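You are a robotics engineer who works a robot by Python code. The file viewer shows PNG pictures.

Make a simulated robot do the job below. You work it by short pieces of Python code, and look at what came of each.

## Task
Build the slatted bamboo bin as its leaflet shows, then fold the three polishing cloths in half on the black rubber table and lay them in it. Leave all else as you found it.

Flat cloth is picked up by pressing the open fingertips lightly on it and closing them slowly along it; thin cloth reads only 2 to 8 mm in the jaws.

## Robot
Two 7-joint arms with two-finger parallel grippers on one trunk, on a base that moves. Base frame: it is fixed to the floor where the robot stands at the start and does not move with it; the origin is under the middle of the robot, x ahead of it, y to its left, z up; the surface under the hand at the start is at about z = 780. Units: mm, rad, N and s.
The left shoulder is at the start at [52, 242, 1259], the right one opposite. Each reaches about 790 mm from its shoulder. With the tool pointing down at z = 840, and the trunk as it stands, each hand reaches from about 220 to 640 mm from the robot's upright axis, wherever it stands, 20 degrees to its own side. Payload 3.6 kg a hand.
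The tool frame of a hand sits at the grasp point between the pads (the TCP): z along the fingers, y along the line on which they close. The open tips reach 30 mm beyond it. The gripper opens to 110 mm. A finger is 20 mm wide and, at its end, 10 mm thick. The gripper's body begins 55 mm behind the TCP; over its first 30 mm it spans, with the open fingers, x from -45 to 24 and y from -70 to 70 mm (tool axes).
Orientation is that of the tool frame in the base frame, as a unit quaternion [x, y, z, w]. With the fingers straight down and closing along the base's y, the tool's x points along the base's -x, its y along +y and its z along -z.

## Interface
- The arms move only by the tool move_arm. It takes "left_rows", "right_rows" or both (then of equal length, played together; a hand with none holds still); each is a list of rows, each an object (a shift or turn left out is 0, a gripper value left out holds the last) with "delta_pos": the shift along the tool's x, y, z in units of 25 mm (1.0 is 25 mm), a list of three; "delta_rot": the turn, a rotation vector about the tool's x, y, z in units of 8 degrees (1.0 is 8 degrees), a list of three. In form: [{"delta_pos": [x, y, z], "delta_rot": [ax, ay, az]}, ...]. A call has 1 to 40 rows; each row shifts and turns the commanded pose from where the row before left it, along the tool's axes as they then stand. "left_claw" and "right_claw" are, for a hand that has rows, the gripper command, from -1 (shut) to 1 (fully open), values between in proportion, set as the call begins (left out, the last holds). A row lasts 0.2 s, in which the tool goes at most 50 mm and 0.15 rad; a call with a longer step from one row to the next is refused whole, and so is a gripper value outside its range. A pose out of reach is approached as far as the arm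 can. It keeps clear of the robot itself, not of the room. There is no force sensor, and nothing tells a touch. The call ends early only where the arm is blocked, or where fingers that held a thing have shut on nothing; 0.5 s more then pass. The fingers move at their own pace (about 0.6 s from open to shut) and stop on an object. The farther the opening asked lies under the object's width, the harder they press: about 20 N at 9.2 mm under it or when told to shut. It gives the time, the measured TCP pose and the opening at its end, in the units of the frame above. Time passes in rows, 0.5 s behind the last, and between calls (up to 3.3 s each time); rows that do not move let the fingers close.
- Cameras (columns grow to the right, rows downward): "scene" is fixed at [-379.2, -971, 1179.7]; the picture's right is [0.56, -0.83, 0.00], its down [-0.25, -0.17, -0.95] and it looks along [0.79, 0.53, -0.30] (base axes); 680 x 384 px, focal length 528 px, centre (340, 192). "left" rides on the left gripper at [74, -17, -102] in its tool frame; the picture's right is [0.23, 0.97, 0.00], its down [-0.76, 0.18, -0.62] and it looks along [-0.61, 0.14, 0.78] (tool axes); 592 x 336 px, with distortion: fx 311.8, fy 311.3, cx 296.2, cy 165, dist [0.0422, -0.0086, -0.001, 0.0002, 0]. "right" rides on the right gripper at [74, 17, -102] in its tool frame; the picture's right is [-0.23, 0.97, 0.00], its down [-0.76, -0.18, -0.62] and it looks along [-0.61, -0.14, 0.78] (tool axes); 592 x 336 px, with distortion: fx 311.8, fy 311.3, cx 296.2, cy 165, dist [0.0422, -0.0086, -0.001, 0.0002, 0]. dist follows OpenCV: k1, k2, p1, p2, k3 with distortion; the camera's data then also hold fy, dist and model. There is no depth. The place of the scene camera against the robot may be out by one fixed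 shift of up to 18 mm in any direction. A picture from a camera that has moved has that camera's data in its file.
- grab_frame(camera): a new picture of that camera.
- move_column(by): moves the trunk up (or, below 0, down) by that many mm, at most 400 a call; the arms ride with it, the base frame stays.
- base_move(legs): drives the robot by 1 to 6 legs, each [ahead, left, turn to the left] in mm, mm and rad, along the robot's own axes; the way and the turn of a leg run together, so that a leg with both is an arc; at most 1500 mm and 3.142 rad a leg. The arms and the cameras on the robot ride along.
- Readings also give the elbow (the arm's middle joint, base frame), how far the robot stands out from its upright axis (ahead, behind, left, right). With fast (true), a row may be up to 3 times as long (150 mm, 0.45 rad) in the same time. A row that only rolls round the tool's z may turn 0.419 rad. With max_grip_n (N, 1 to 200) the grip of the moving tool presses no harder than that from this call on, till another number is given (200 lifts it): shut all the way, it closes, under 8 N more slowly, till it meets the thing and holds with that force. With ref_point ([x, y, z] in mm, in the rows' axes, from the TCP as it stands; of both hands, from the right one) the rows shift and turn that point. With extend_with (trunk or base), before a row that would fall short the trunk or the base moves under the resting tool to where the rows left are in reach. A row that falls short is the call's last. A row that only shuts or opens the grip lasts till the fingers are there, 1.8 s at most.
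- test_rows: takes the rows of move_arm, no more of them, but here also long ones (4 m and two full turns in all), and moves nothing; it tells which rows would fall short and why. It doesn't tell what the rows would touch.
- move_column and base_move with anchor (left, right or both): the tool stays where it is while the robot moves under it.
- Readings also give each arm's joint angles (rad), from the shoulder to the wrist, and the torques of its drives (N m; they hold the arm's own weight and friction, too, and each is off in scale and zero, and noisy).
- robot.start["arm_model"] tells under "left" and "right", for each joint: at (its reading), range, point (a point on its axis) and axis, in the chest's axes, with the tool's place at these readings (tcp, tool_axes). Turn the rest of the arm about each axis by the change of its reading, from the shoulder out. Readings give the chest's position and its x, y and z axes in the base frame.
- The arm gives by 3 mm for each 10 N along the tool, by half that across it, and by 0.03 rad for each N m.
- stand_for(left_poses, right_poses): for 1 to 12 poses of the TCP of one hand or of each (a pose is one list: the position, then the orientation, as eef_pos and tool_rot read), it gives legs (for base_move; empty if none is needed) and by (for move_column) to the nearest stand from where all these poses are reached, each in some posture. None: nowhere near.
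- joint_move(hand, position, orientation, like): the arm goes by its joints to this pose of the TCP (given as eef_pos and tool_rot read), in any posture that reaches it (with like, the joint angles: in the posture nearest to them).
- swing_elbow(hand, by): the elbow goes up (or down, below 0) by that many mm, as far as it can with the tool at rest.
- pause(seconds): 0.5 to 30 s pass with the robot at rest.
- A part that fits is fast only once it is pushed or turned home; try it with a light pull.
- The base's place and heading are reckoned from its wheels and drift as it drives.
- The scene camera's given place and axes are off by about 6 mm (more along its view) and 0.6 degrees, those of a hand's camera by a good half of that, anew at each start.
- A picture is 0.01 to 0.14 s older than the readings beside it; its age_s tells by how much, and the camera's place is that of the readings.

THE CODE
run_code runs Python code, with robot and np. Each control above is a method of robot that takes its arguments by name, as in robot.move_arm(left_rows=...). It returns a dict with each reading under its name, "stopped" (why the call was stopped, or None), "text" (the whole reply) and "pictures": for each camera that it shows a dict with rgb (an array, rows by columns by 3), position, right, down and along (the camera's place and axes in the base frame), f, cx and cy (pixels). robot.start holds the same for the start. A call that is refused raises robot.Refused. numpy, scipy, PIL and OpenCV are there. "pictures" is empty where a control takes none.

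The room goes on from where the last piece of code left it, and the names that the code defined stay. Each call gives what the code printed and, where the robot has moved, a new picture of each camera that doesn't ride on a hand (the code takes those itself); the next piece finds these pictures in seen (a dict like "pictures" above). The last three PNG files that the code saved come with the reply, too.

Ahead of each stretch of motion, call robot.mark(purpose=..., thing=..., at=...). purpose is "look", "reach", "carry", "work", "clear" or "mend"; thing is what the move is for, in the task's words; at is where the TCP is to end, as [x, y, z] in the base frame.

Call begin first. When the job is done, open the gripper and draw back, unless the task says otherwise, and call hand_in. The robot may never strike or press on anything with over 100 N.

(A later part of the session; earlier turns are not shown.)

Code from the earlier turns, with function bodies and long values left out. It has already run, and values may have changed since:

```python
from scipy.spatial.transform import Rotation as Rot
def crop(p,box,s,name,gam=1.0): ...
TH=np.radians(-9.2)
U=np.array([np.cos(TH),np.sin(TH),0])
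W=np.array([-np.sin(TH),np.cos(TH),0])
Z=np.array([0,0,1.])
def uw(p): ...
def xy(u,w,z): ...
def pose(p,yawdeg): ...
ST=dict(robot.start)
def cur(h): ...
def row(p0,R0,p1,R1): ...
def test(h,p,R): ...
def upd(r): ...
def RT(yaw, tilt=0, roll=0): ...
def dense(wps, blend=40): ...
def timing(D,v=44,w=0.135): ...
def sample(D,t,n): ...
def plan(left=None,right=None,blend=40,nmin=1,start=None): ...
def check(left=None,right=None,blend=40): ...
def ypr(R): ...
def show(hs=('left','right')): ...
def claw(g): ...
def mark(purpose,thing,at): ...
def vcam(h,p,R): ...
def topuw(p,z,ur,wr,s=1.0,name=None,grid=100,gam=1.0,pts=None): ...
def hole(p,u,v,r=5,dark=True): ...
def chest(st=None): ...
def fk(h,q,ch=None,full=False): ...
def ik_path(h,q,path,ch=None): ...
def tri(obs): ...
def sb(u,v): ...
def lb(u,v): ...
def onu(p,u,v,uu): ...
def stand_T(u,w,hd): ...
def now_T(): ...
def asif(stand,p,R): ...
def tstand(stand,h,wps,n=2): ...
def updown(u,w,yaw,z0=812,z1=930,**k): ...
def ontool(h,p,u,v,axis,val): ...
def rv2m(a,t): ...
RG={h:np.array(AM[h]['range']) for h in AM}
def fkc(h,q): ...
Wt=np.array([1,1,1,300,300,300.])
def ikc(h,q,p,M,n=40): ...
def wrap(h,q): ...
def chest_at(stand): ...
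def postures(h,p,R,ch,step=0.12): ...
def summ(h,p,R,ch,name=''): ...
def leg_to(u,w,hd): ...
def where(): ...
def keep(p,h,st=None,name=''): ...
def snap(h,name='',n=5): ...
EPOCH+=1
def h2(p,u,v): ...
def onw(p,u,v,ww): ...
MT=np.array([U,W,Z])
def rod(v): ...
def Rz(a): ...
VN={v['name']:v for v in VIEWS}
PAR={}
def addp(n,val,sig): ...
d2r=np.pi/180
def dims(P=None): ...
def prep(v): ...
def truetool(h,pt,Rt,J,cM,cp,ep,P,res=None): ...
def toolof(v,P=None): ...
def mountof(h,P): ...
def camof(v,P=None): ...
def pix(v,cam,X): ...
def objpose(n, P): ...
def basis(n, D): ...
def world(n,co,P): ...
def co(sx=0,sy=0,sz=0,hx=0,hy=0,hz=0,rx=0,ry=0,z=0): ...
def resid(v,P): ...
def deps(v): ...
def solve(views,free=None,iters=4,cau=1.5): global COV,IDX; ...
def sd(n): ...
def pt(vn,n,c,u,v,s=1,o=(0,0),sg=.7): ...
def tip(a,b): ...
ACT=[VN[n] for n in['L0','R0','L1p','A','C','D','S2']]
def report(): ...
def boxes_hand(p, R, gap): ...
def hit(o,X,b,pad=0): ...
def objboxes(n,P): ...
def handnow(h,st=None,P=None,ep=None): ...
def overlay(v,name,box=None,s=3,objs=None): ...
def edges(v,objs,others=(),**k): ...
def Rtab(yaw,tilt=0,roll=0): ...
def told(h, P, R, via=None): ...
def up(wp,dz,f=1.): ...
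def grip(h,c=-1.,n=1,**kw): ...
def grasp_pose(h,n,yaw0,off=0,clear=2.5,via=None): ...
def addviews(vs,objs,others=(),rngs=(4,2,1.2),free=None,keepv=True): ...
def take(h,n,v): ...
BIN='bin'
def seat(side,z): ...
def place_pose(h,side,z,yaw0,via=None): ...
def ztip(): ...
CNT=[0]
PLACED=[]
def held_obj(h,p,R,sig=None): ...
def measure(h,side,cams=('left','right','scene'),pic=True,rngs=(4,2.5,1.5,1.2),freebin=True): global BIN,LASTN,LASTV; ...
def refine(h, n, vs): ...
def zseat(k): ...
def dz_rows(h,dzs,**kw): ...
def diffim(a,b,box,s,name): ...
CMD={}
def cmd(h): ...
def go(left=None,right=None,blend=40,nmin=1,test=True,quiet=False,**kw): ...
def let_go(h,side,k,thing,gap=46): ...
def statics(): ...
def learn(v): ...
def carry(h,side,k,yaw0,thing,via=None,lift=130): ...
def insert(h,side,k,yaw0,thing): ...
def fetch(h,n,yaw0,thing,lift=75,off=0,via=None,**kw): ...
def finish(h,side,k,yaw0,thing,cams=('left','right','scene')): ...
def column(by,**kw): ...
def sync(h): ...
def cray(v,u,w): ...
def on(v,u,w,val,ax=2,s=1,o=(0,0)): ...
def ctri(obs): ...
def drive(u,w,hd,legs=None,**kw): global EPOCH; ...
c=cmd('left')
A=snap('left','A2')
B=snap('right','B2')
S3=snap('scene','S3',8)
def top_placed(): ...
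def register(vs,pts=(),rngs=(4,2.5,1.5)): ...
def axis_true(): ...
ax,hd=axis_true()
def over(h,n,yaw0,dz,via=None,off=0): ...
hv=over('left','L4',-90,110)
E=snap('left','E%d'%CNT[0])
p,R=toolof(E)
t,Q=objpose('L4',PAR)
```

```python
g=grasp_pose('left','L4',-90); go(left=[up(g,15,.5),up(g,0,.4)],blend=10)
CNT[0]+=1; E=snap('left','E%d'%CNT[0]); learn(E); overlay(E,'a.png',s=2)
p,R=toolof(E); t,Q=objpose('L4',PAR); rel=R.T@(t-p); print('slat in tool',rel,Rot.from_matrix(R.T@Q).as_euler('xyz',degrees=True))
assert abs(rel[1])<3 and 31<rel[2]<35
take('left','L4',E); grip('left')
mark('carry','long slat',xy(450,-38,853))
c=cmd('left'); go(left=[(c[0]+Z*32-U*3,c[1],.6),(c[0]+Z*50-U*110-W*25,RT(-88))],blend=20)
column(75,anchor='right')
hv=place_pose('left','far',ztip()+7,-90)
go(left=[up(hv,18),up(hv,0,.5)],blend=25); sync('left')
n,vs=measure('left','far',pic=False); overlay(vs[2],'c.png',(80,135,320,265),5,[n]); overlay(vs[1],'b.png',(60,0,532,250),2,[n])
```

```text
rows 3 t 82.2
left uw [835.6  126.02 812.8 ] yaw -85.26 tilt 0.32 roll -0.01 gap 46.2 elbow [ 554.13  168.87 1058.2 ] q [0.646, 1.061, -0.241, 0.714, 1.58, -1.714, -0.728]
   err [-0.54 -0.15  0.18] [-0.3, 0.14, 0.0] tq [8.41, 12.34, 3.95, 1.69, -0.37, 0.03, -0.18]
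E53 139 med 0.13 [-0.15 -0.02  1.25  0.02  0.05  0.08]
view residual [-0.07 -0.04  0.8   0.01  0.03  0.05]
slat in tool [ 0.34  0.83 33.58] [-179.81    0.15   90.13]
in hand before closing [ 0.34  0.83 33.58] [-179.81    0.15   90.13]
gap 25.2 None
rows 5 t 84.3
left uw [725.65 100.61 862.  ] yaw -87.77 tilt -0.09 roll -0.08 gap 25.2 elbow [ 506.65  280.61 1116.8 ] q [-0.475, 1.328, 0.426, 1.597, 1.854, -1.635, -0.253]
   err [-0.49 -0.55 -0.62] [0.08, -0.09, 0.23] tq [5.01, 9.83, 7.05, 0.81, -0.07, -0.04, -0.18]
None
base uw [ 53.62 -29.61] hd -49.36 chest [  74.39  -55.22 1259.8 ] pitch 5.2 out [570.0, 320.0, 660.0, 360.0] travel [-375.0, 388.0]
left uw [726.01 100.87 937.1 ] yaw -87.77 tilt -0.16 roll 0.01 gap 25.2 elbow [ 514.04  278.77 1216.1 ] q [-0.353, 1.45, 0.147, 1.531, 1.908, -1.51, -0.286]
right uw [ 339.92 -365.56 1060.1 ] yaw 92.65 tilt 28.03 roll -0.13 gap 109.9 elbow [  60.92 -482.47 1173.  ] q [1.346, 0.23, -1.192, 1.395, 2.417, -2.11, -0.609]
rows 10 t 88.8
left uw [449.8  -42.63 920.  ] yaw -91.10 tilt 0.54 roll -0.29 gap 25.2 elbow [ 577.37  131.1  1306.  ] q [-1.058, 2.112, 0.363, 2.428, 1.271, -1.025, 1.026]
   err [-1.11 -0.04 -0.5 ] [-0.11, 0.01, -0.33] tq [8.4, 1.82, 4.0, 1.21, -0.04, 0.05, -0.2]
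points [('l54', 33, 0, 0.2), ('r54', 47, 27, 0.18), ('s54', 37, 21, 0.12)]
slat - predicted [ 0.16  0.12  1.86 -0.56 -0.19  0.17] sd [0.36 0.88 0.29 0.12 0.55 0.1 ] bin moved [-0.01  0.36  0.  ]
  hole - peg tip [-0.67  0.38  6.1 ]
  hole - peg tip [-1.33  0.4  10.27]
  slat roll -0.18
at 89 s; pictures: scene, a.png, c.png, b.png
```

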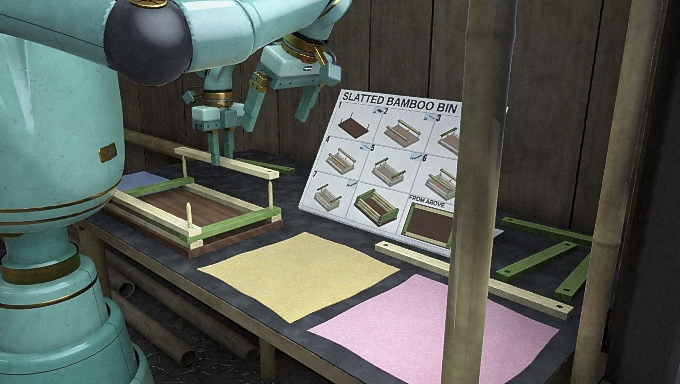

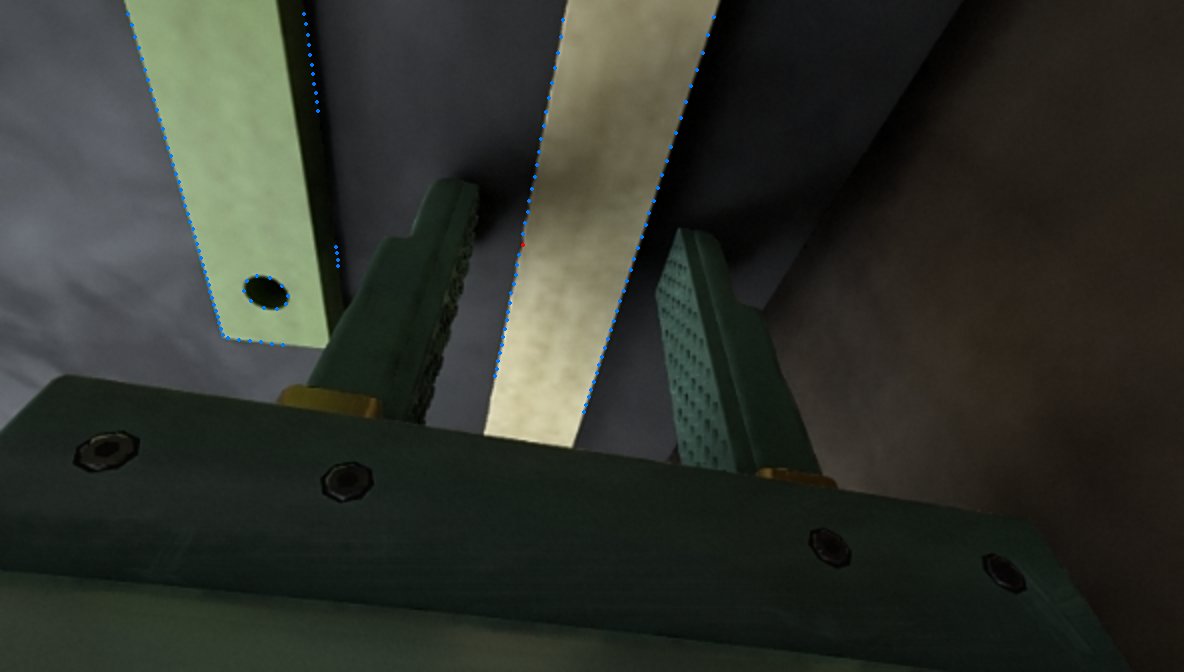

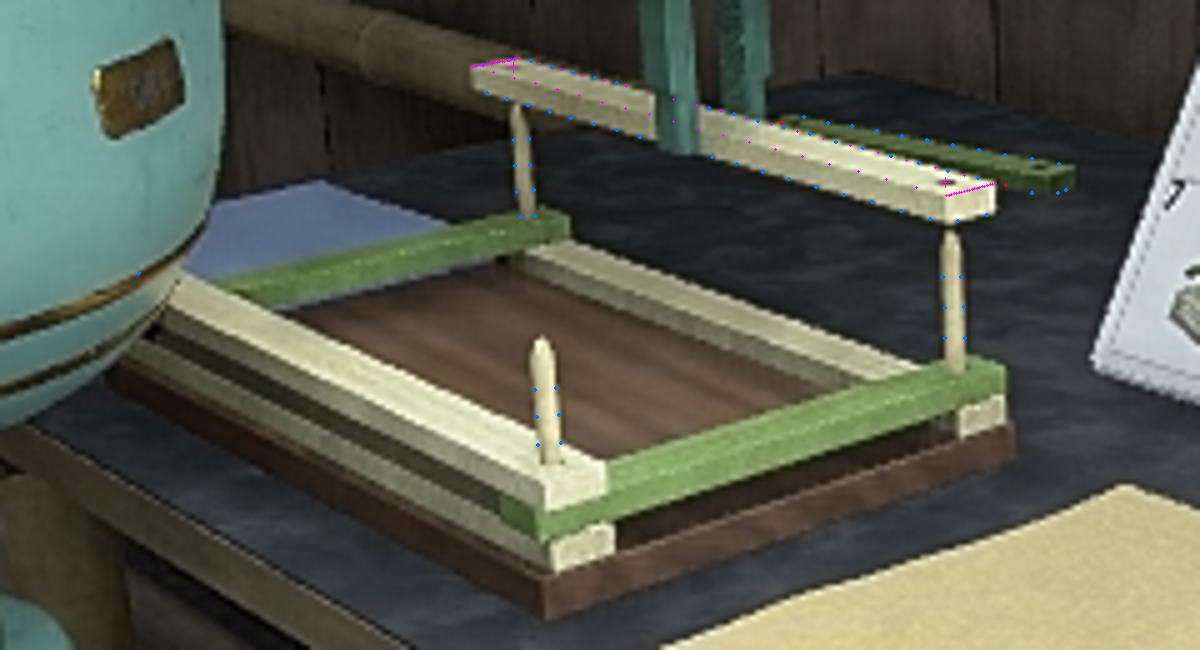

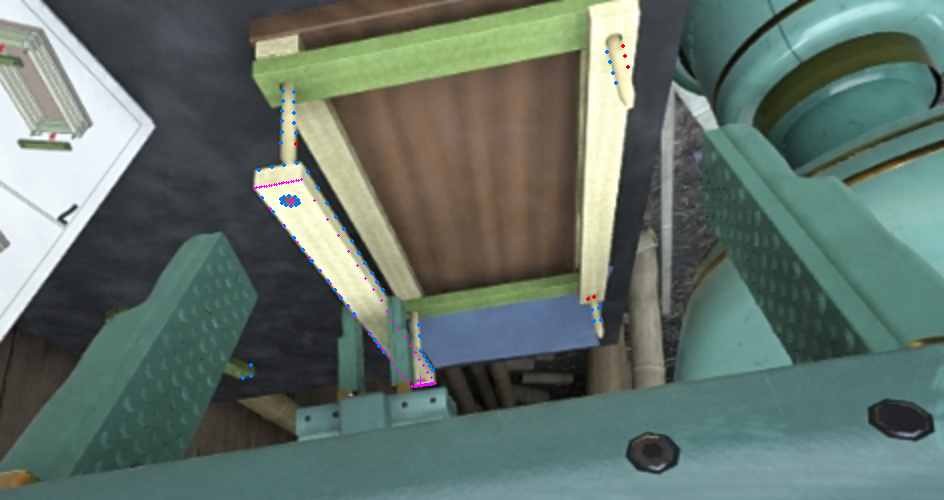

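```python
finish('left','far',2,-90,'long slat')
def chest_dz(dz):
    # dz from the starting height, at the present stand
    t,Q=now_T(); return t+Q.apply([32.5-0.285*dz,0,1260.5+dz]),Q*Rot.from_euler('y',5.15-0.045*dz,degrees=True)
for dz in(80,110,140):
    for z in(865,935): summ('left',xy(354,126,z),RT(-1),chest_dz(dz),'ls dz%d z%d'%(dz,z))
summ('left',xy(354,126,935),RT(-181),chest_dz(110),'ls180')
summ('left',xy(752,190,812),RT(-80),chest_dz(0),'G3')
```

```text
Traceback (most recent call last):
  File "code47", line 2, in <module>
    finish('left','far',2,-90,'long slat')
    ~~~~~~^^^^^^^^^^^^^^^^^^^^^^^^^^^^^^^^
  File "code36", line 3, in finish
    insert(h,side,k,yaw0,thing)
    ~~~~~~^^^^^^^^^^^^^^^^^^^^^
  File "code32", line 16, in insert
    go(**{h:wps+[up(b,0,.2)]},blend=3)
    ~~^^^^^^^^^^^^^^^^^^^^^^^^^^^^^^^^
  File "code31", line 13, in go
    if 'every row is in reach' not in t: raise RuntimeError(t)
                                         ^^^^^^^^^^^^^^^^^^^^^
RuntimeError: left hand would fall short: row 5, 6 (row 5: joint 1, 2 at its end (1 is at the shoulder); short by 5.0 mm and 0.0 rad; another posture of the arm reaches the last pose; with extend_with the robot looks for a place from which the rows are in reach)
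at 89 s; pictures: scene
```

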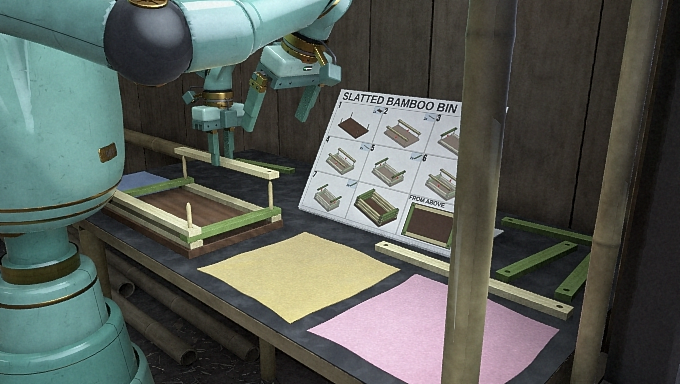

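```python
def selfmotion(h,q=None,ch=None,n=14,step=.15):
    q=np.array(ST[h+'_joint angles'] if q is None else q); cp,cR=ch or chest(); P,M,J,pts=fkc(h,q)
    for sg in(1,-1):
        s=(q,J,pts); prev=None; print('dir',sg)
        for j in range(n):
            nv=np.linalg.svd(s[1]*Wt[:,None])[2][-1]; nv=nv*sg*np.sign(nv[2]) if prev is None else nv*np.sign(nv@prev); prev=nv
            s=ikc(h,s[0]+nv*step,P,M)
            if s is None: break
            mg=np.minimum(s[0]-RG[h][:,0],RG[h][:,1]-s[0]).min()
            if j%2==1 or mg<0: print('  ',s[0].round(2),uw(cR.apply(s[2][3])+cp).round(),'mg %.2f'%mg)
            if mg<0: break
selfmotion('left',n=30)
```

```text
dir 1
   [-1.18  1.99  0.54  2.43  1.33 -1.17  0.98] [ 575.  159. 1278.] mg -0.03
dir -1
   [-0.98  2.26  0.23  2.43  1.18 -0.86  1.11] [ 575.   94. 1334.] mg 0.09
   [-0.94  2.41  0.12  2.43  1.06 -0.71  1.22] [ 567.   55. 1357.] mg 0.09
   [-0.93  2.55  0.05  2.43  0.9  -0.58  1.38] [ 555.   19. 1373.] mg 0.02
   [-0.92  2.61  0.02  2.43  0.81 -0.53  1.47] [ 548.    4. 1378.] mg -0.04
at 89 s; pictures: none, as the robot has not moved
```

```python
a=place_pose('left','far',ztip()+1,-90)
for d in(25,30,35,40,45): print(d,check(left=[up(a,0,.25),up(place_pose('left','far',ztip()-d,-90),0,.3)],blend=3))
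print(ztip()-zseat(2))
```

```text
25 (3, 'every row is in reach')
30 (4, 'every row is in reach')
35 (4, 'every row is in reach')
40 (4, 'every row is in reach')
45 (5, 'every row is in reach')
59.29467614422788
at 89 s; pictures: scene
```

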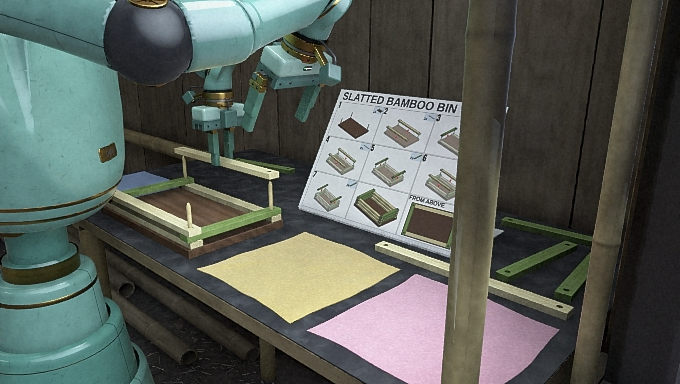

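```python
mark('work','long slat',place_pose('left','far',zseat(2),-90)[0])
go(left=[up(a,0,.25),up(place_pose('left','far',ztip()-25,-90),0,.25)],blend=3)
n,vs=measure('left','far',pic=False)
assert abs(PAR[n][2]-(ztip()-25))<2.5 and abs(PAR[n][3])<.012
column(-25,anchor='right')
b=place_pose('left','far',zseat(2)-2,-90); go(left=[up(b,0,.2)])
n,vs=measure('left','far',pic=False); print('slat z',PAR[n][2],'seat',zseat(2)); crop(vs[-1],(80,135,320,265),5,'c.png')
def chest_dz(dz):
    t,Q=now_T(); return t+Q.apply([32.5-0.285*dz,0,1260.5+dz]),Q*Rot.from_euler('y',5.15-0.045*dz,degrees=True)
for dz in(80,110,140):
    for z in(865,935): summ('left',xy(354,126,z),RT(-1),chest_dz(dz),'ls dz%d z%d'%(dz,z))
summ('left',xy(354,126,935),RT(-181),chest_dz(110),'ls180')
summ('left',xy(752,190,812),RT(-80),chest(),'G3')
```

```text
rows 4 t 89.8
left uw [451.03 -43.35 887.7 ] yaw -90.94 tilt -0.18 roll -0.15 gap 25.2 elbow [ 581.33   87.87 1300.  ] q [-1.148, 2.246, 0.318, 2.346, 1.134, -0.887, 1.124]
   err [0.29 0.3  1.  ] [0.02, 0.03, 0.06] tq [10.06, 0.76, 3.04, 1.44, -0.14, 0.07, -0.22]
points [('l57', 34, 0, 0.15), ('r57', 37, 17, 0.14), ('s57', 34, 14, 0.12)]
slat - predicted [ 0.14  0.19  0.8   0.19 -0.09 -0.12] sd [0.39 0.89 0.31 0.15 0.68 0.11] bin moved [-0.11  0.22  0.03]
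  hole - peg tip [  0.31   0.59 -22.86]
  hole - peg tip [  0.39   0.59 -24.36]
  slat roll -0.07
None
base uw [ 53.62 -29.61] hd -49.36 chest [  77.78  -59.93 1236.7 ] pitch 6.1 out [570.0, 320.0, 540.0, 370.0] travel [-350.0, 413.0]
left uw [451.06 -43.54 862.9 ] yaw -90.78 tilt -0.18 roll -0.15 gap 25.2 elbow [ 582.16   57.72 1289.9 ] q [-1.089, 2.344, 0.222, 2.363, 1.035, -0.792, 1.23]
right uw [ 339.2  -365.47 1060.6 ] yaw 92.58 tilt 28.13 roll -0.07 gap 109.9 elbow [  63.49 -492.08 1163.2 ] q [1.407, 0.243, -1.192, 1.433, 2.477, -2.126, -0.552]
rows 2 t 91.7
left uw [450.92 -43.26 853.2 ] yaw -90.94 tilt -0.35 roll -0.29 gap 25.2 elbow [ 583.63   56.13 1280.  ] q [-1.134, 2.344, 0.241, 2.339, 1.009, -0.796, 1.243]
   err [0.31 0.14 2.88] [0.17, -0.17, 0.04] tq [6.52, -0.15, 1.37, 0.96, -0.13, 0.21, -0.11]
points [('l60', 33, 0, 0.19), ('r60', 34, 19, 0.13), ('s60', 34, 21, 0.12)]
slat - predicted [-0.31 -0.39  0.43 -0.02  0.35 -0.13] sd [0.37 0.86 0.34 0.16 0.6  0.12] bin moved [0.01 0.11 0.05]
  hole - peg tip [  0.26   0.09 -58.06]
  hole - peg tip [ -0.07   0.09 -58.56]
  slat roll 0.27
slat z 820.9828105291854 seat 819.9966325868086
ls dz80 z865 left J6 1 elbow z 1097..1102 best [-0.75, -0.24, 0.49, 2.29, 2.75, 1.82, 2.89] mg 0.11 [  83.  214. 1103.]
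ls dz80 z865 left J6 -1 elbow z 1096..1258 best [0.21, 1.37, -1.59, 2.29, 0.5, -1.09, 2.59] mg 0.23 [ 494.  288. 1249.]
ls dz80 z935 none
ls dz110 z865 left J6 1 elbow z 1119..1187 best [-0.71, -0.24, 0.49, 2.17, 2.77, 1.72, 2.92] mg 0.09 [  86.  210. 1123.]
ls dz110 z865 left J6 -1 elbow z 1118..1268 best [0.2, 1.29, -1.59, 2.17, 0.51, -1.05, 2.56] mg 0.34 [ 486.  286. 1257.]
ls dz110 z935 left J6 1 elbow z 1124..1221 best [-0.8, -0.16, 0.46, 2.42, 2.7, 2.0, 2.9] mg 0.09 [  89.  243. 1136.]
ls dz110 z935 left J6 -1 elbow z 1125..1317 best [0.13, 1.46, -1.46, 2.42, 0.59, -1.15, 2.56] mg 0.09 [ 491.  304. 1308.]
ls dz140 z865 left J6 1 elbow z 1138..1208 best [-0.66, -0.28, 0.52, 2.05, 2.76, 1.64, 2.9] mg 0.10 [  87.  194. 1142.]
ls dz140 z865 left J6 -1 elbow z 1139..1278 best [0.15, 1.21, -1.55, 2.05, 0.52, -1.0, 2.51] mg 0.47 [ 474.  284. 1266.]
ls dz140 z935 left J6 1 elbow z 1146..1245 best [-0.75, -0.22, 0.48, 2.31, 2.69, 1.91, 2.87] mg 0.13 [  83.  223. 1154.]
ls dz140 z935 left J6 -1 elbow z 1146..1329 best [0.18, 1.38, -1.53, 2.31, 0.59, -1.11, 2.54] mg 0.20 [ 485.  301. 1315.]
ls180 left J6 1 elbow z 1125..1220 best [-0.84, -0.06, 0.4, 2.42, 2.76, 1.96, -0.11] mg 0.09 [ 104.  271. 1144.]
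ls180 left J6 -1 elbow z 1122..1317 best [0.15, 1.46, -1.48, 2.42, 0.59, -1.15, -0.58] mg 0.09 [ 491.  303. 1308.]
G3 left J6 1 elbow z 994..1203 best [0.7, 0.42, 1.35, 1.1, 1.99, 1.99, 0.58] mg 0.82 [ 493.   61. 1012.]
G3 left J6 1 elbow z 1046..1206 best [0.09, 1.38, -0.56, 1.1, -1.79, 1.15, 1.85] mg 1.06 [ 521.  261. 1161.]
G3 left J6 -1 elbow z 994..1208 best [0.01, 0.89, 0.41, 1.1, 1.41, -1.79, -0.59] mg 1.06 [ 470.  238. 1047.]
G3 left J6 -1 elbow z 1028..1199 best [1.0, 0.41, 1.72, 1.1, -0.44, -1.71, -1.61] mg 0.81 [ 526.   18. 1060.]
at 92 s; pictures: scene, c.png
```

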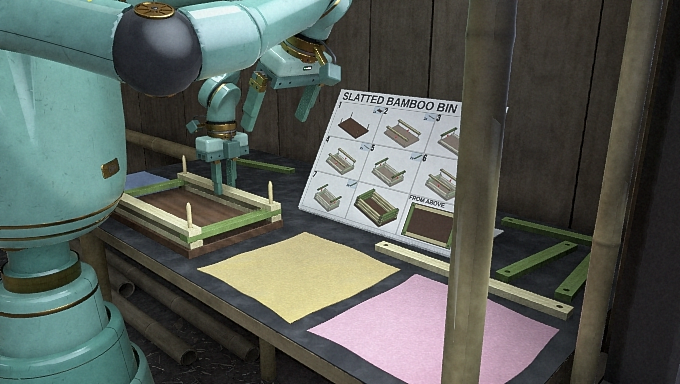

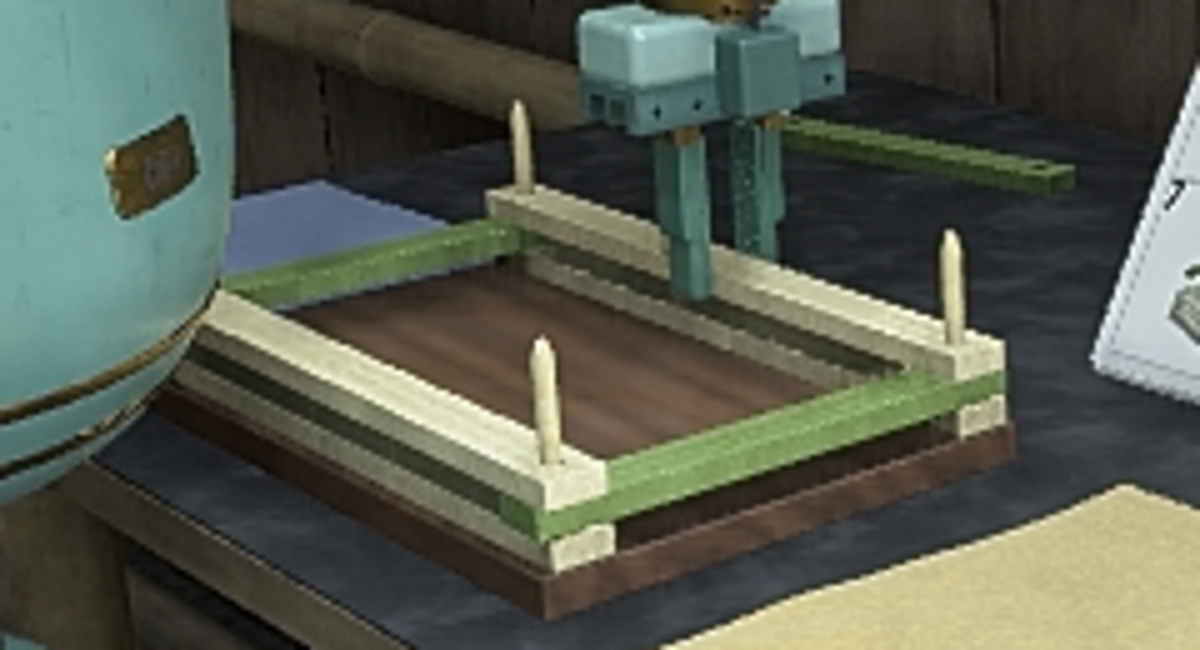

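```python
TS=12.0
let_go('left','far',2,'long slat')
hv=over('left','G3',-90,90)
o=[x for x in postures('left',*hv,chest()) if x[0][5]<0 and x[0][4]>0]
o.sort(key=lambda x:x[0][2])
for x in o[::3]: print(x[0].round(2),x[2].round(),round(x[1],2))
c=cmd('left'); q0=ik_path('left',ST['left_joint angles'],[up(c,30)[:2],up(c,70)[:2]])[-1][0]; print(q0)
qh=min(o,key=lambda x:abs(x[0][2]+0.9))[0]
for t in np.linspace(0,1,7):
    P,R,J,pts=fk('left',q0+(qh-q0)*t,full=True); print(uw(P),ypr(R),uw(pts[3]))
for yaw in(-1,-181):
    D=dense([(hv[0]+Z*60,hv[1]),(xy(354,126,945),RT(yaw)),(xy(354,126,865),RT(yaw))]); res=ik_path('left',qh,[d[:2] for d in D[::8]],chest_dz(125))
    print(yaw,max(r_[1] for r_ in res),res[-4][0],res[-1][0],uw(res[-1][2]))
```

```text
gap 46.2 None
[-0.49  1.28  0.45  1.32  1.86 -1.62 -0.43] [ 491.  294. 1157.] 0.66
[-0.28  1.14  0.48  1.32  1.76 -1.85 -0.38] [ 481.  285. 1115.] 0.87
[-0.1   0.99  0.56  1.32  1.65 -2.08 -0.35] [ 473.  263. 1074.] 0.78
[ 0.07  0.84  0.68  1.32  1.52 -2.31 -0.35] [ 470.  229. 1039.] 0.56
[ 0.24  0.71  0.81  1.32  1.37 -2.5  -0.39] [ 473.  186. 1016.] 0.37
[ 0.47  0.56  1.    1.32  1.03 -2.6  -0.58] [ 484.  123. 1005.] 0.27
[ 0.65  0.47  1.16  1.32  0.65 -2.51 -0.85] [ 496.   76. 1014.] 0.35
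[ 0.82  0.42  1.3   1.32  0.27 -2.36 -1.13] [ 510.   40. 1033.] 0.5
[-0.81  2.37  0.11  2.49  1.21 -0.76  1.12]
[450.59 -43.45 920.34] yaw -90.97 tilt -0.14 roll -0.16 [ 565.84   71.09 1349.37]
[545.9  -68.52 927.64] yaw -91.45 tilt 3.10 roll -10.11 [ 568.99  123.44 1333.16]
[635.21 -59.22 944.02] yaw -89.73 tilt 2.69 roll -16.95 [ 565.04  172.16 1309.4 ]
[707.31 -17.93 957.14] yaw -86.38 tilt 0.52 roll -19.30 [ 554.56  215.2  1278.7 ]
[753.46  46.05 957.06] yaw -82.93 tilt -1.72 roll -16.81 [ 538.25  250.79 1242.05]
[768.75 119.22 938.33] yaw -80.84 tilt -2.43 roll -9.94 [ 516.9   277.44 1200.8 ]
[752.48 187.19 900.8 ] yaw -80.50 tilt 0.12 roll -0.04 [ 491.36  294.07 1156.62]
-1 0.20009524953742353 [-0.94  0.77 -0.08  2.27  0.79 -1.42  1.81] [-0.85  0.71 -0.16  2.12  0.72 -1.33  1.73] [ 295.69  367.21 1205.72]
-181 0.20009524953742353 [-0.88  0.99 -0.26  2.27  0.74 -1.31 -1.13] [-0.78  0.9  -0.35  2.11  0.69 -1.23 -1.22] [ 350.42  362.12 1222.35]
at 92 s; pictures: scene
```

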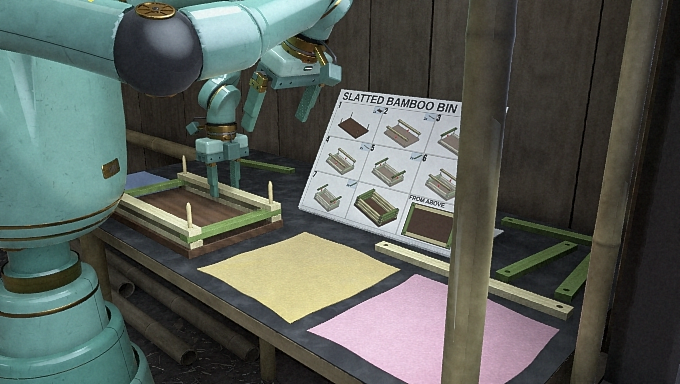

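```python
E=fetch('left','G3',-90,'short slat',lift=50)
for yaw in(-1,-181):
    D=dense([(cur('left')[0]+Z*150,cur('left')[1]),(xy(354,126,945),RT(yaw)),(xy(354,126,865),RT(yaw))]); res=ik_path('left',ST['left_joint angles'],[d[:2] for d in D[::8]],chest_dz(125))
    print(yaw,max(r_[1] for r_ in res),res[-4][0],res[-1][0],uw(res[-1][2]))
```

```text
rows 14 t 95.5
left uw [753.8  187.02 812.6 ] yaw -80.48 tilt 0.32 roll -0.16 gap 46.2 elbow [ 509.15  265.82 1139.  ] q [-0.063, 1.293, -0.236, 1.1, 1.854, -1.272, -0.632]
   err [0.27 0.29 1.09] [-0.1, 0.05, 0.03] tq [4.54, 12.95, 4.77, -0.19, -0.17, 0.04, -0.08]
E63 101 med 0.12 [-0.11 -0.02 -0.5  -0.   -0.01 -0.05]
view residual [-0.05 -0.01 -0.36 -0.   -0.01 -0.03]
slat in tool [ 0.8   0.03 31.88] [-179.78    0.01   89.83]
-1 0.07136576170017656 [-0.56  1.25 -0.71  2.27  0.65 -1.17  2.31] [-0.51  1.13 -0.75  2.11  0.62 -1.12  2.21] [ 420.42  334.93 1243.98]
-181 0.0595028897104179 [-0.64  1.22 -0.62  2.27  0.66 -1.19 -0.88] [-0.58  1.1  -0.66  2.11  0.63 -1.14 -0.98] [ 409.85  340.81 1240.76]
at 96 s; pictures: scene, a.png
```

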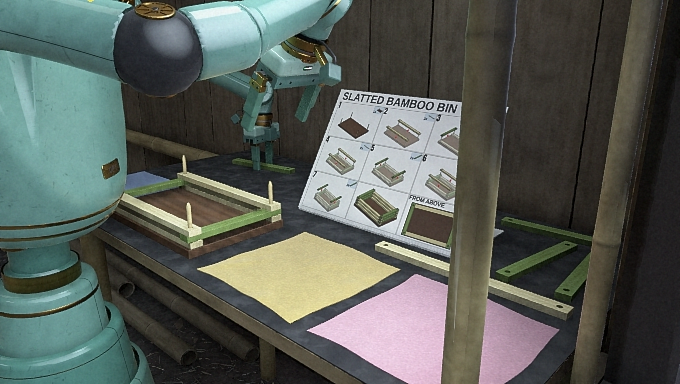

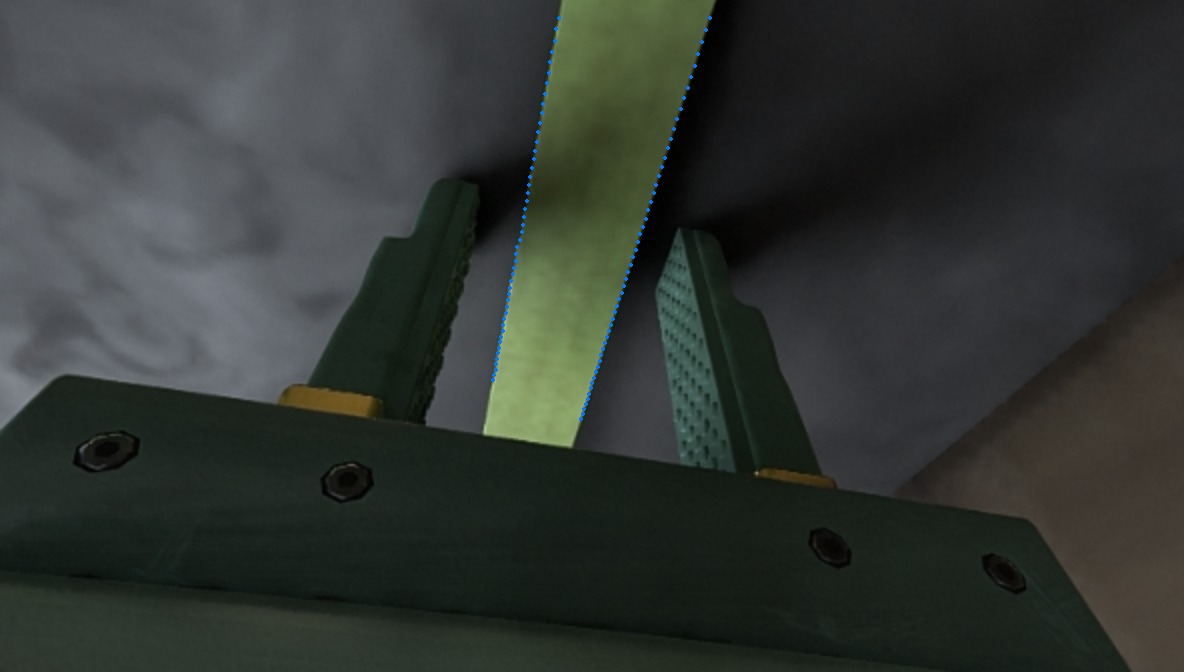

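```python
take('left','G3',E); grip('left')
mark('carry','short slat',xy(354,126,865))
column(150,anchor='right')
hv=place_pose('left','left',ztip()+7,-180)
go(left=[up(hv,20),up(hv,0,.5)],blend=25); sync('left')
n,vs=measure('left','left',pic=False); overlay(vs[2],'c.png',(80,135,320,265),5,[n]); overlay(vs[1],'b.png',(60,0,532,250),3,[n]);overlay(vs[0],'a.png',(60,0,532,250),2,[n])
```

```text
in hand before closing [ 0.8   0.03 31.88] [-179.78    0.01   89.83]
gap 25.2 None
None
base uw [ 53.62 -29.61] hd -49.36 chest [  59.8   -38.33 1386.3 ] pitch 1.6 out [560.0, 320.0, 740.0, 340.0] travel [-500.0, 263.0]
left uw [754.45 186.72 960.9 ] yaw -80.48 tilt 0.49 roll -0.32 gap 25.2 elbow [ 496.33  263.65 1262.9 ] q [0.072, 1.185, -0.257, 0.993, 1.747, -1.403, -0.618]
right uw [ 339.33 -365.04 1060.  ] yaw 92.67 tilt 28.11 roll -0.05 gap 109.9 elbow [  54.38 -428.92 1236.9 ] q [1.065, 0.133, -1.164, 1.115, 2.1, -1.983, -0.951]
rows 15 t 102.9
left uw [357.  126.3 918.9] yaw 179.33 tilt 0.02 roll 0.23 gap 25.2 elbow [ 453.45  327.61 1292.1 ] q [-0.627, 1.3, -0.656, 2.314, 0.602, -1.157, -0.782]
   err [0.2  0.81 0.56] [0.32, 0.11, -0.08] tq [0.26, 5.05, 1.02, 3.46, -0.25, 0.04, -0.14]
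points [('l64', 48, 0, 0.19), ('r64', 25, 26, 0.25), ('s64', 34, 24, 0.13)]
slat - predicted [ 0.94 -0.25 -0.17 -0.33 -0.14  0.08] sd [0.82 0.48 0.25 0.15 0.53 0.12] bin moved [ 0.08 -0.14 -0.02]
  hole - peg tip [0.76 1.53 6.3 ]
  hole - peg tip [0.76 1.46 7.94]
  slat roll 0.20
at 103 s; pictures: scene, c.png, b.png, a.png
```

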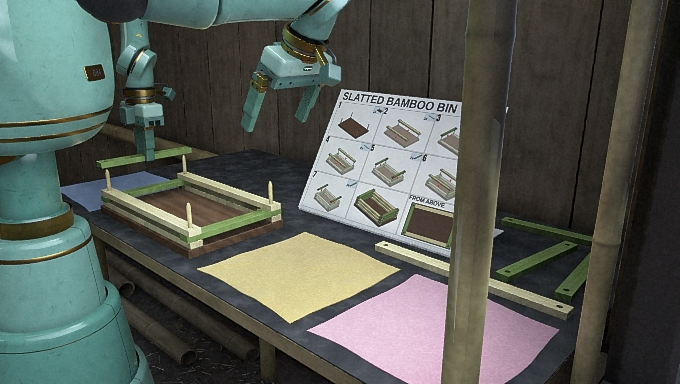

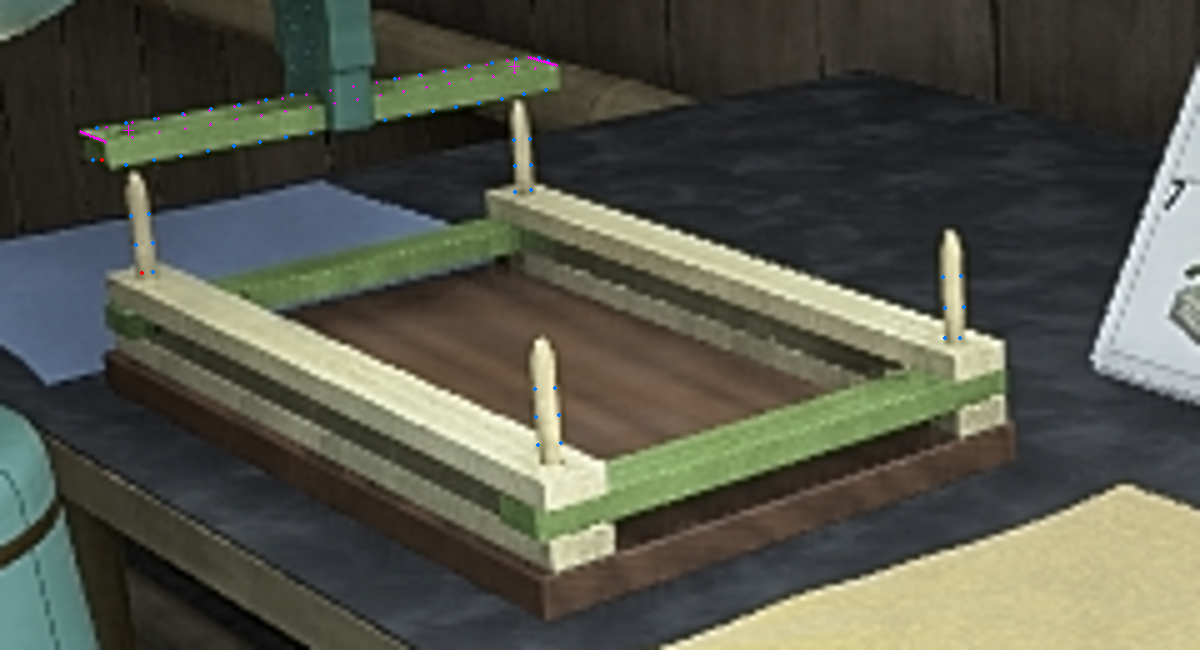

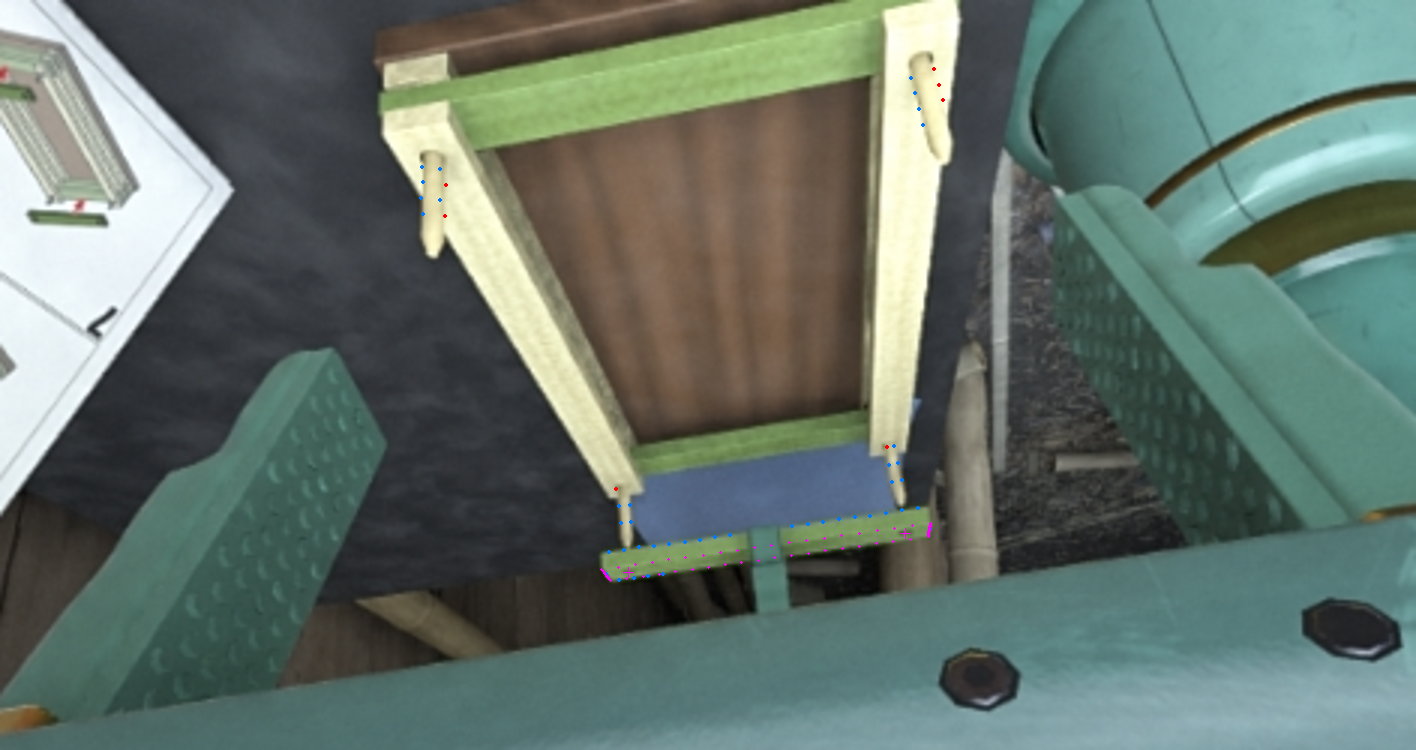

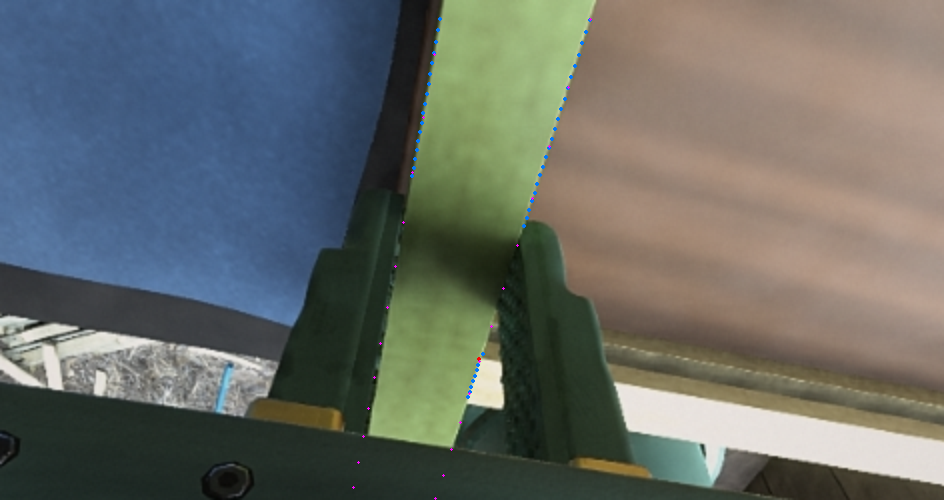

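```python
finish('left','left',3,-180,'short slat')
def tips_pts(gap):
    return np.array([[x,s*(gap/2+t),30] for x in(-10,10) for s in(1,-1) for t in(0,10)],float)
t,Q=objpose('L6',PAR); a6=np.degrees(PAR['L6'][2])
R6=Rz(np.radians(a6))@rod([0,np.radians(-8),0])@Rtab(-90,11)
print(R6[:,2],R6[:,1])
ctr=t+Q@[0,363.5/2-19,0]; tp=tips_pts(38)@R6.T; P6=ctr-R6@[0,0,30.]; P6[2]=dims()['zt']+0.8-tp[:,2].min()
print(P6,'closed tips',(P6+tips_pts(26)@R6.T)[:,2]-dims()['zt'])
for c_,R_,hf in boxes_hand(P6,R6,38): print((c_+np.abs(R_)@hf)[0].round(),(c_-np.abs(R_)@hf)[1].round(),end=' | ')
def segdist(a,b,c,d):
    A=a+(b-a)*np.linspace(0,1,40)[:,None]; B=c+(d-c)*np.linspace(0,1,40)[:,None]; return np.linalg.norm(A[:,None]-B[None],axis=2).min()
LE=(np.array([568,-153,782.]),np.array([718,-148,1044.]))
pre=(xy(790,-30,1090),RT(-90,8))
q1=ik_path('left',ST['left_joint angles'],[d[:2] for d in dense([cur('left'),up(cur('left'),70),pre])[::8]]+[pre])[-1]; print(q1[0],q1[1],uw(q1[2]))
g6=(MT.T@P6,Rot.from_matrix(MT.T@R6))
path=[d[:2] for d in dense([up(pre,-215),up(g6,30),g6])[::6]]+[g6]
for q,e,el in ik_path('left',q1[0],path,chest_dz(-90)):
    pts=fk('left',q,chest_dz(-90),True)[3]; print(q,round(e,1),uw(el).round(),'forearm-leaflet %.0f'%segdist(uw(pts[3]),uw(pts[5]),*LE))
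```

```text
rows 5 t 104.2
left uw [355.93 125.42 864.6 ] yaw 179.33 tilt -0.34 roll 0.03 gap 25.2 elbow [ 424.84  329.16 1249.  ] q [-0.548, 1.133, -0.714, 2.114, 0.562, -1.096, -0.915]
   err [-0.24  0.34  1.74] [0.1, 0.11, 0.0] tq [-0.65, 5.02, 1.27, 2.53, -0.22, 0.3, -0.14]
points [('l67', 47, 17, 0.13), ('r67', 34, 22, 0.19), ('s67', 29, 20, 0.15)]
slat - predicted [-0.59 -0.49  0.37  0.06 -0.02  0.14] sd [0.69 0.35 0.28 0.17 0.54 0.12] bin moved [ 0.02  0.15 -0.01]
  hole - peg tip [ -0.92   0.09 -46.96]
  hole - peg tip [ -0.92  -0.42 -46.82]
  slat roll -0.04
slat z 832.4236926373078 seat 832.4401660741813
gap 46.2 None
[ 0.14 -0.19 -0.97] [0.99 0.02 0.14]
[ 840.92 -146.48  814.59] closed tips [10.42 11.82  6.81  5.41  6.65  8.04  3.03  1.64]
891.0 -161.0 | 867.0 -182.0 | 865.0 -166.0 | 876.0 -162.0 | 827.0 -163.0 | 877.0 -159.0 | 825.0 -160.0 | 871.0 -153.0 | 827.0 -153.0 | [ 0.8   0.95 -0.43  1.    1.71 -1.93 -0.31] 0.0013341045257841088 [ 542.67  146.27 1266.33]
[ 0.69  1.1  -0.34  1.27  1.83 -1.9  -0.22] 0.0 [ 560.  171. 1051.] forearm-leaflet 162
[ 0.74  1.05 -0.36  1.23  1.77 -1.89 -0.23] 0.0 [ 562.  157. 1045.] forearm-leaflet 151
[ 0.78  1.   -0.37  1.18  1.72 -1.88 -0.24] 0.0 [ 564.  141. 1040.] forearm-leaflet 141
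[ 0.83  0.96 -0.39  1.14  1.66 -1.86 -0.26] 0.0 [ 566.  126. 1036.] forearm-leaflet 132
[ 0.87  0.91 -0.4   1.08  1.6  -1.83 -0.28] 0.0 [ 567.  110. 1033.] forearm-leaflet 122
[ 0.91  0.86 -0.42  1.03  1.54 -1.8  -0.31] 0.0 [ 569.   94. 1032.] forearm-leaflet 112
[ 0.96  0.82 -0.43  0.96  1.49 -1.76 -0.35] 0.0 [ 570.   77. 1032.] forearm-leaflet 103
[ 1.01  0.77 -0.45  0.89  1.43 -1.71 -0.39] 0.0 [ 570.   60. 1033.] forearm-leaflet 93
[ 1.03  0.74 -0.46  0.83  1.39 -1.67 -0.42] 0.0 [ 570.   49. 1034.] forearm-leaflet 87
[ 1.04  0.72 -0.47  0.79  1.37 -1.63 -0.45] 0.0 [ 569.   43. 1033.] forearm-leaflet 86
[ 1.04  0.71 -0.47  0.76  1.35 -1.59 -0.48] 0.3 [ 568.   39. 1031.] forearm-leaflet 88
[ 1.04  0.7  -0.47  0.73  1.34 -1.56 -0.5 ] 0.1 [ 567.   37. 1030.] forearm-leaflet 89
at 105 s; pictures: scene, c.png
```

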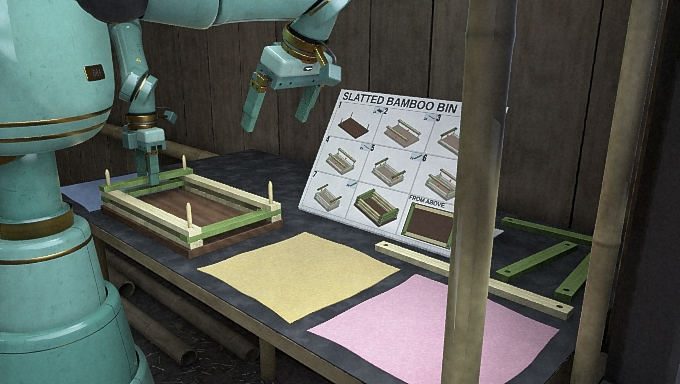

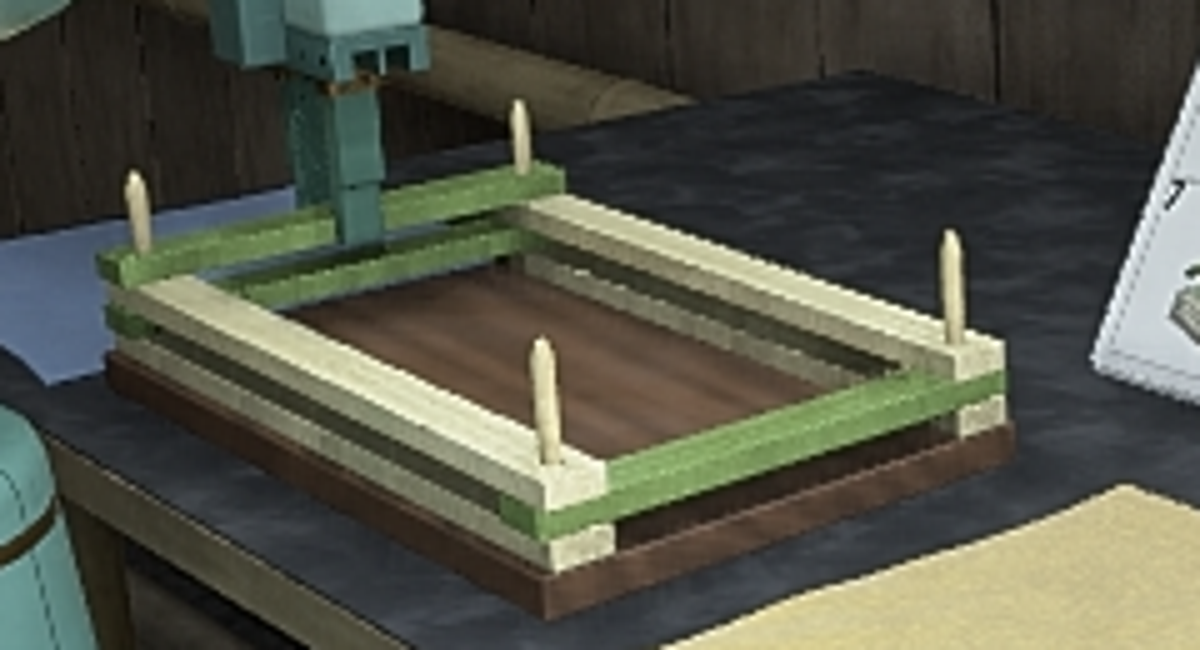

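```python
def pose6(side=8,fwd=7.5,gap=38):
    t,Q=objpose('L6',PAR); R6=Q@rod([0,np.radians(-fwd),0])@Rtab(-90,side)
    ctr=t+Q@[0,363.5/2-18,0]; tp=tips_pts(gap)@R6.T; P6=ctr-R6@[0,0,28.]; P6[2]=dims()['zt']+0.6-tp[:,2].min(); return P6,R6
P6,R6=pose6(); print(P6)
mark('reach','long slat behind the leaflet',MT.T@P6)
c=cmd('left')
pre=(xy(800,-30,1100),Rot.from_matrix(MT.T@R6))
go(left=[up(c,75),pre],blend=35,left_claw=claw(46))
column(-218,anchor='right')
CNT[0]+=1; E=snap('left','E%d'%CNT[0]); learn(E); overlay(E,'a.png',s=2); print(PAR['L6']/[1,1,d2r])
P6,R6=pose6(); g6=told('left',P6,R6)
path=[d[:2] for d in dense([cur('left'),up(g6,30),g6])[::8]]+[g6]
for q,e,el in ik_path('left',ST['left_joint angles'],path):
    pts=fk('left',q,full=True)[3]; print(q,round(e,1),uw(el).round(),'forearm-leaflet %.0f'%segdist(uw(pts[3]),uw(pts[5]),*LE))
print(check(left=[up(g6,30),g6]))
```

```text
[ 841.42 -147.3   813.93]
rows 16 t 108.6
left uw [ 799.22  -28.99 1101.2 ] yaw -89.91 tilt 8.27 roll -7.58 gap 46.2 elbow [ 563.7   139.82 1428.9 ] q [-1.147, 2.124, 0.457, 1.138, 2.445, -0.946, -0.637]
   err [-0.78  1.01  1.2 ] [-0.35, 0.03, -0.03] tq [12.84, 3.84, 4.77, -4.17, -0.02, 0.23, -0.19]
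None
base uw [ 53.62 -29.61] hd -49.36 chest [  91.57  -75.63 1168.7 ] pitch 9.5 out [570.0, 320.0, 630.0, 370.0] travel [-282.0, 481.0]
left uw [798.97 -29.95 883.3 ] yaw -89.91 tilt 8.10 roll -7.73 gap 46.2 elbow [ 582.59  163.25 1211.1 ] q [-0.822, 1.937, 0.403, 1.384, 2.182, -0.967, -0.475]
right uw [ 339.38 -365.34 1061.6 ] yaw 92.65 tilt 28.03 roll -0.13 gap 109.9 elbow [  75.62 -517.57 1138.  ] q [1.611, 0.267, -1.19, 1.517, 2.651, -2.159, -0.407]
E70 20 med 0.28 [ 1.54  0.73 -0.29  0.05 -0.06  0.11]
view residual [ 0.32  0.2  -0.12  0.02 -0.01  0.02]
[ 848.26 -315.39    1.18]
[-0.82  1.94  0.4   1.38  2.18 -0.97 -0.47] 0.0 [ 583.  163. 1211.] forearm-leaflet 157
[-0.92  2.02  0.45  1.32  2.24 -0.93 -0.5 ] 0.0 [ 590.  138. 1210.] forearm-leaflet 140
[-1.01  2.09  0.49  1.25  2.3  -0.92 -0.53] 0.0 [ 595.  114. 1206.] forearm-leaflet 124
[-1.09  2.15  0.54  1.16  2.36 -0.92 -0.55] 0.0 [ 599.   90. 1199.] forearm-leaflet 111
[-1.11  2.29  0.41  1.07  2.59 -0.86 -0.68] 0.1 [ 599.   53. 1202.] forearm-leaflet 98
[-1.11  2.33  0.39  1.07  2.59 -0.82 -0.65] 12.9 [ 598.   39. 1205.] forearm-leaflet 82
[-1.11  2.33  0.4   1.08  2.59 -0.8  -0.66] 28.3 [ 598.   39. 1205.] forearm-leaflet 79
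[-1.11  2.33  0.4   1.09  2.59 -0.77 -0.67] 39.5 [ 598.   39. 1205.] forearm-leaflet 76
[-1.11  2.33  0.37  1.12  2.59 -0.72 -0.68] 48.2 [ 598.   39. 1205.] forearm-leaflet 75
[-1.11  2.33  0.35  1.14  2.59 -0.68 -0.69] 53.3 [ 598.   40. 1204.] forearm-leaflet 75
(6, 'left hand would fall short: row 4, 5, 6 (row 4: joint 1, 5 at its end (1 is at the shoulder); short by 20.0 mm and 0.0 rad; another posture of the arm reaches the last pose; with extend_with the robot looks for a place from which the rows are in reach)')
at 112 s; pictures: scene, a.png
```

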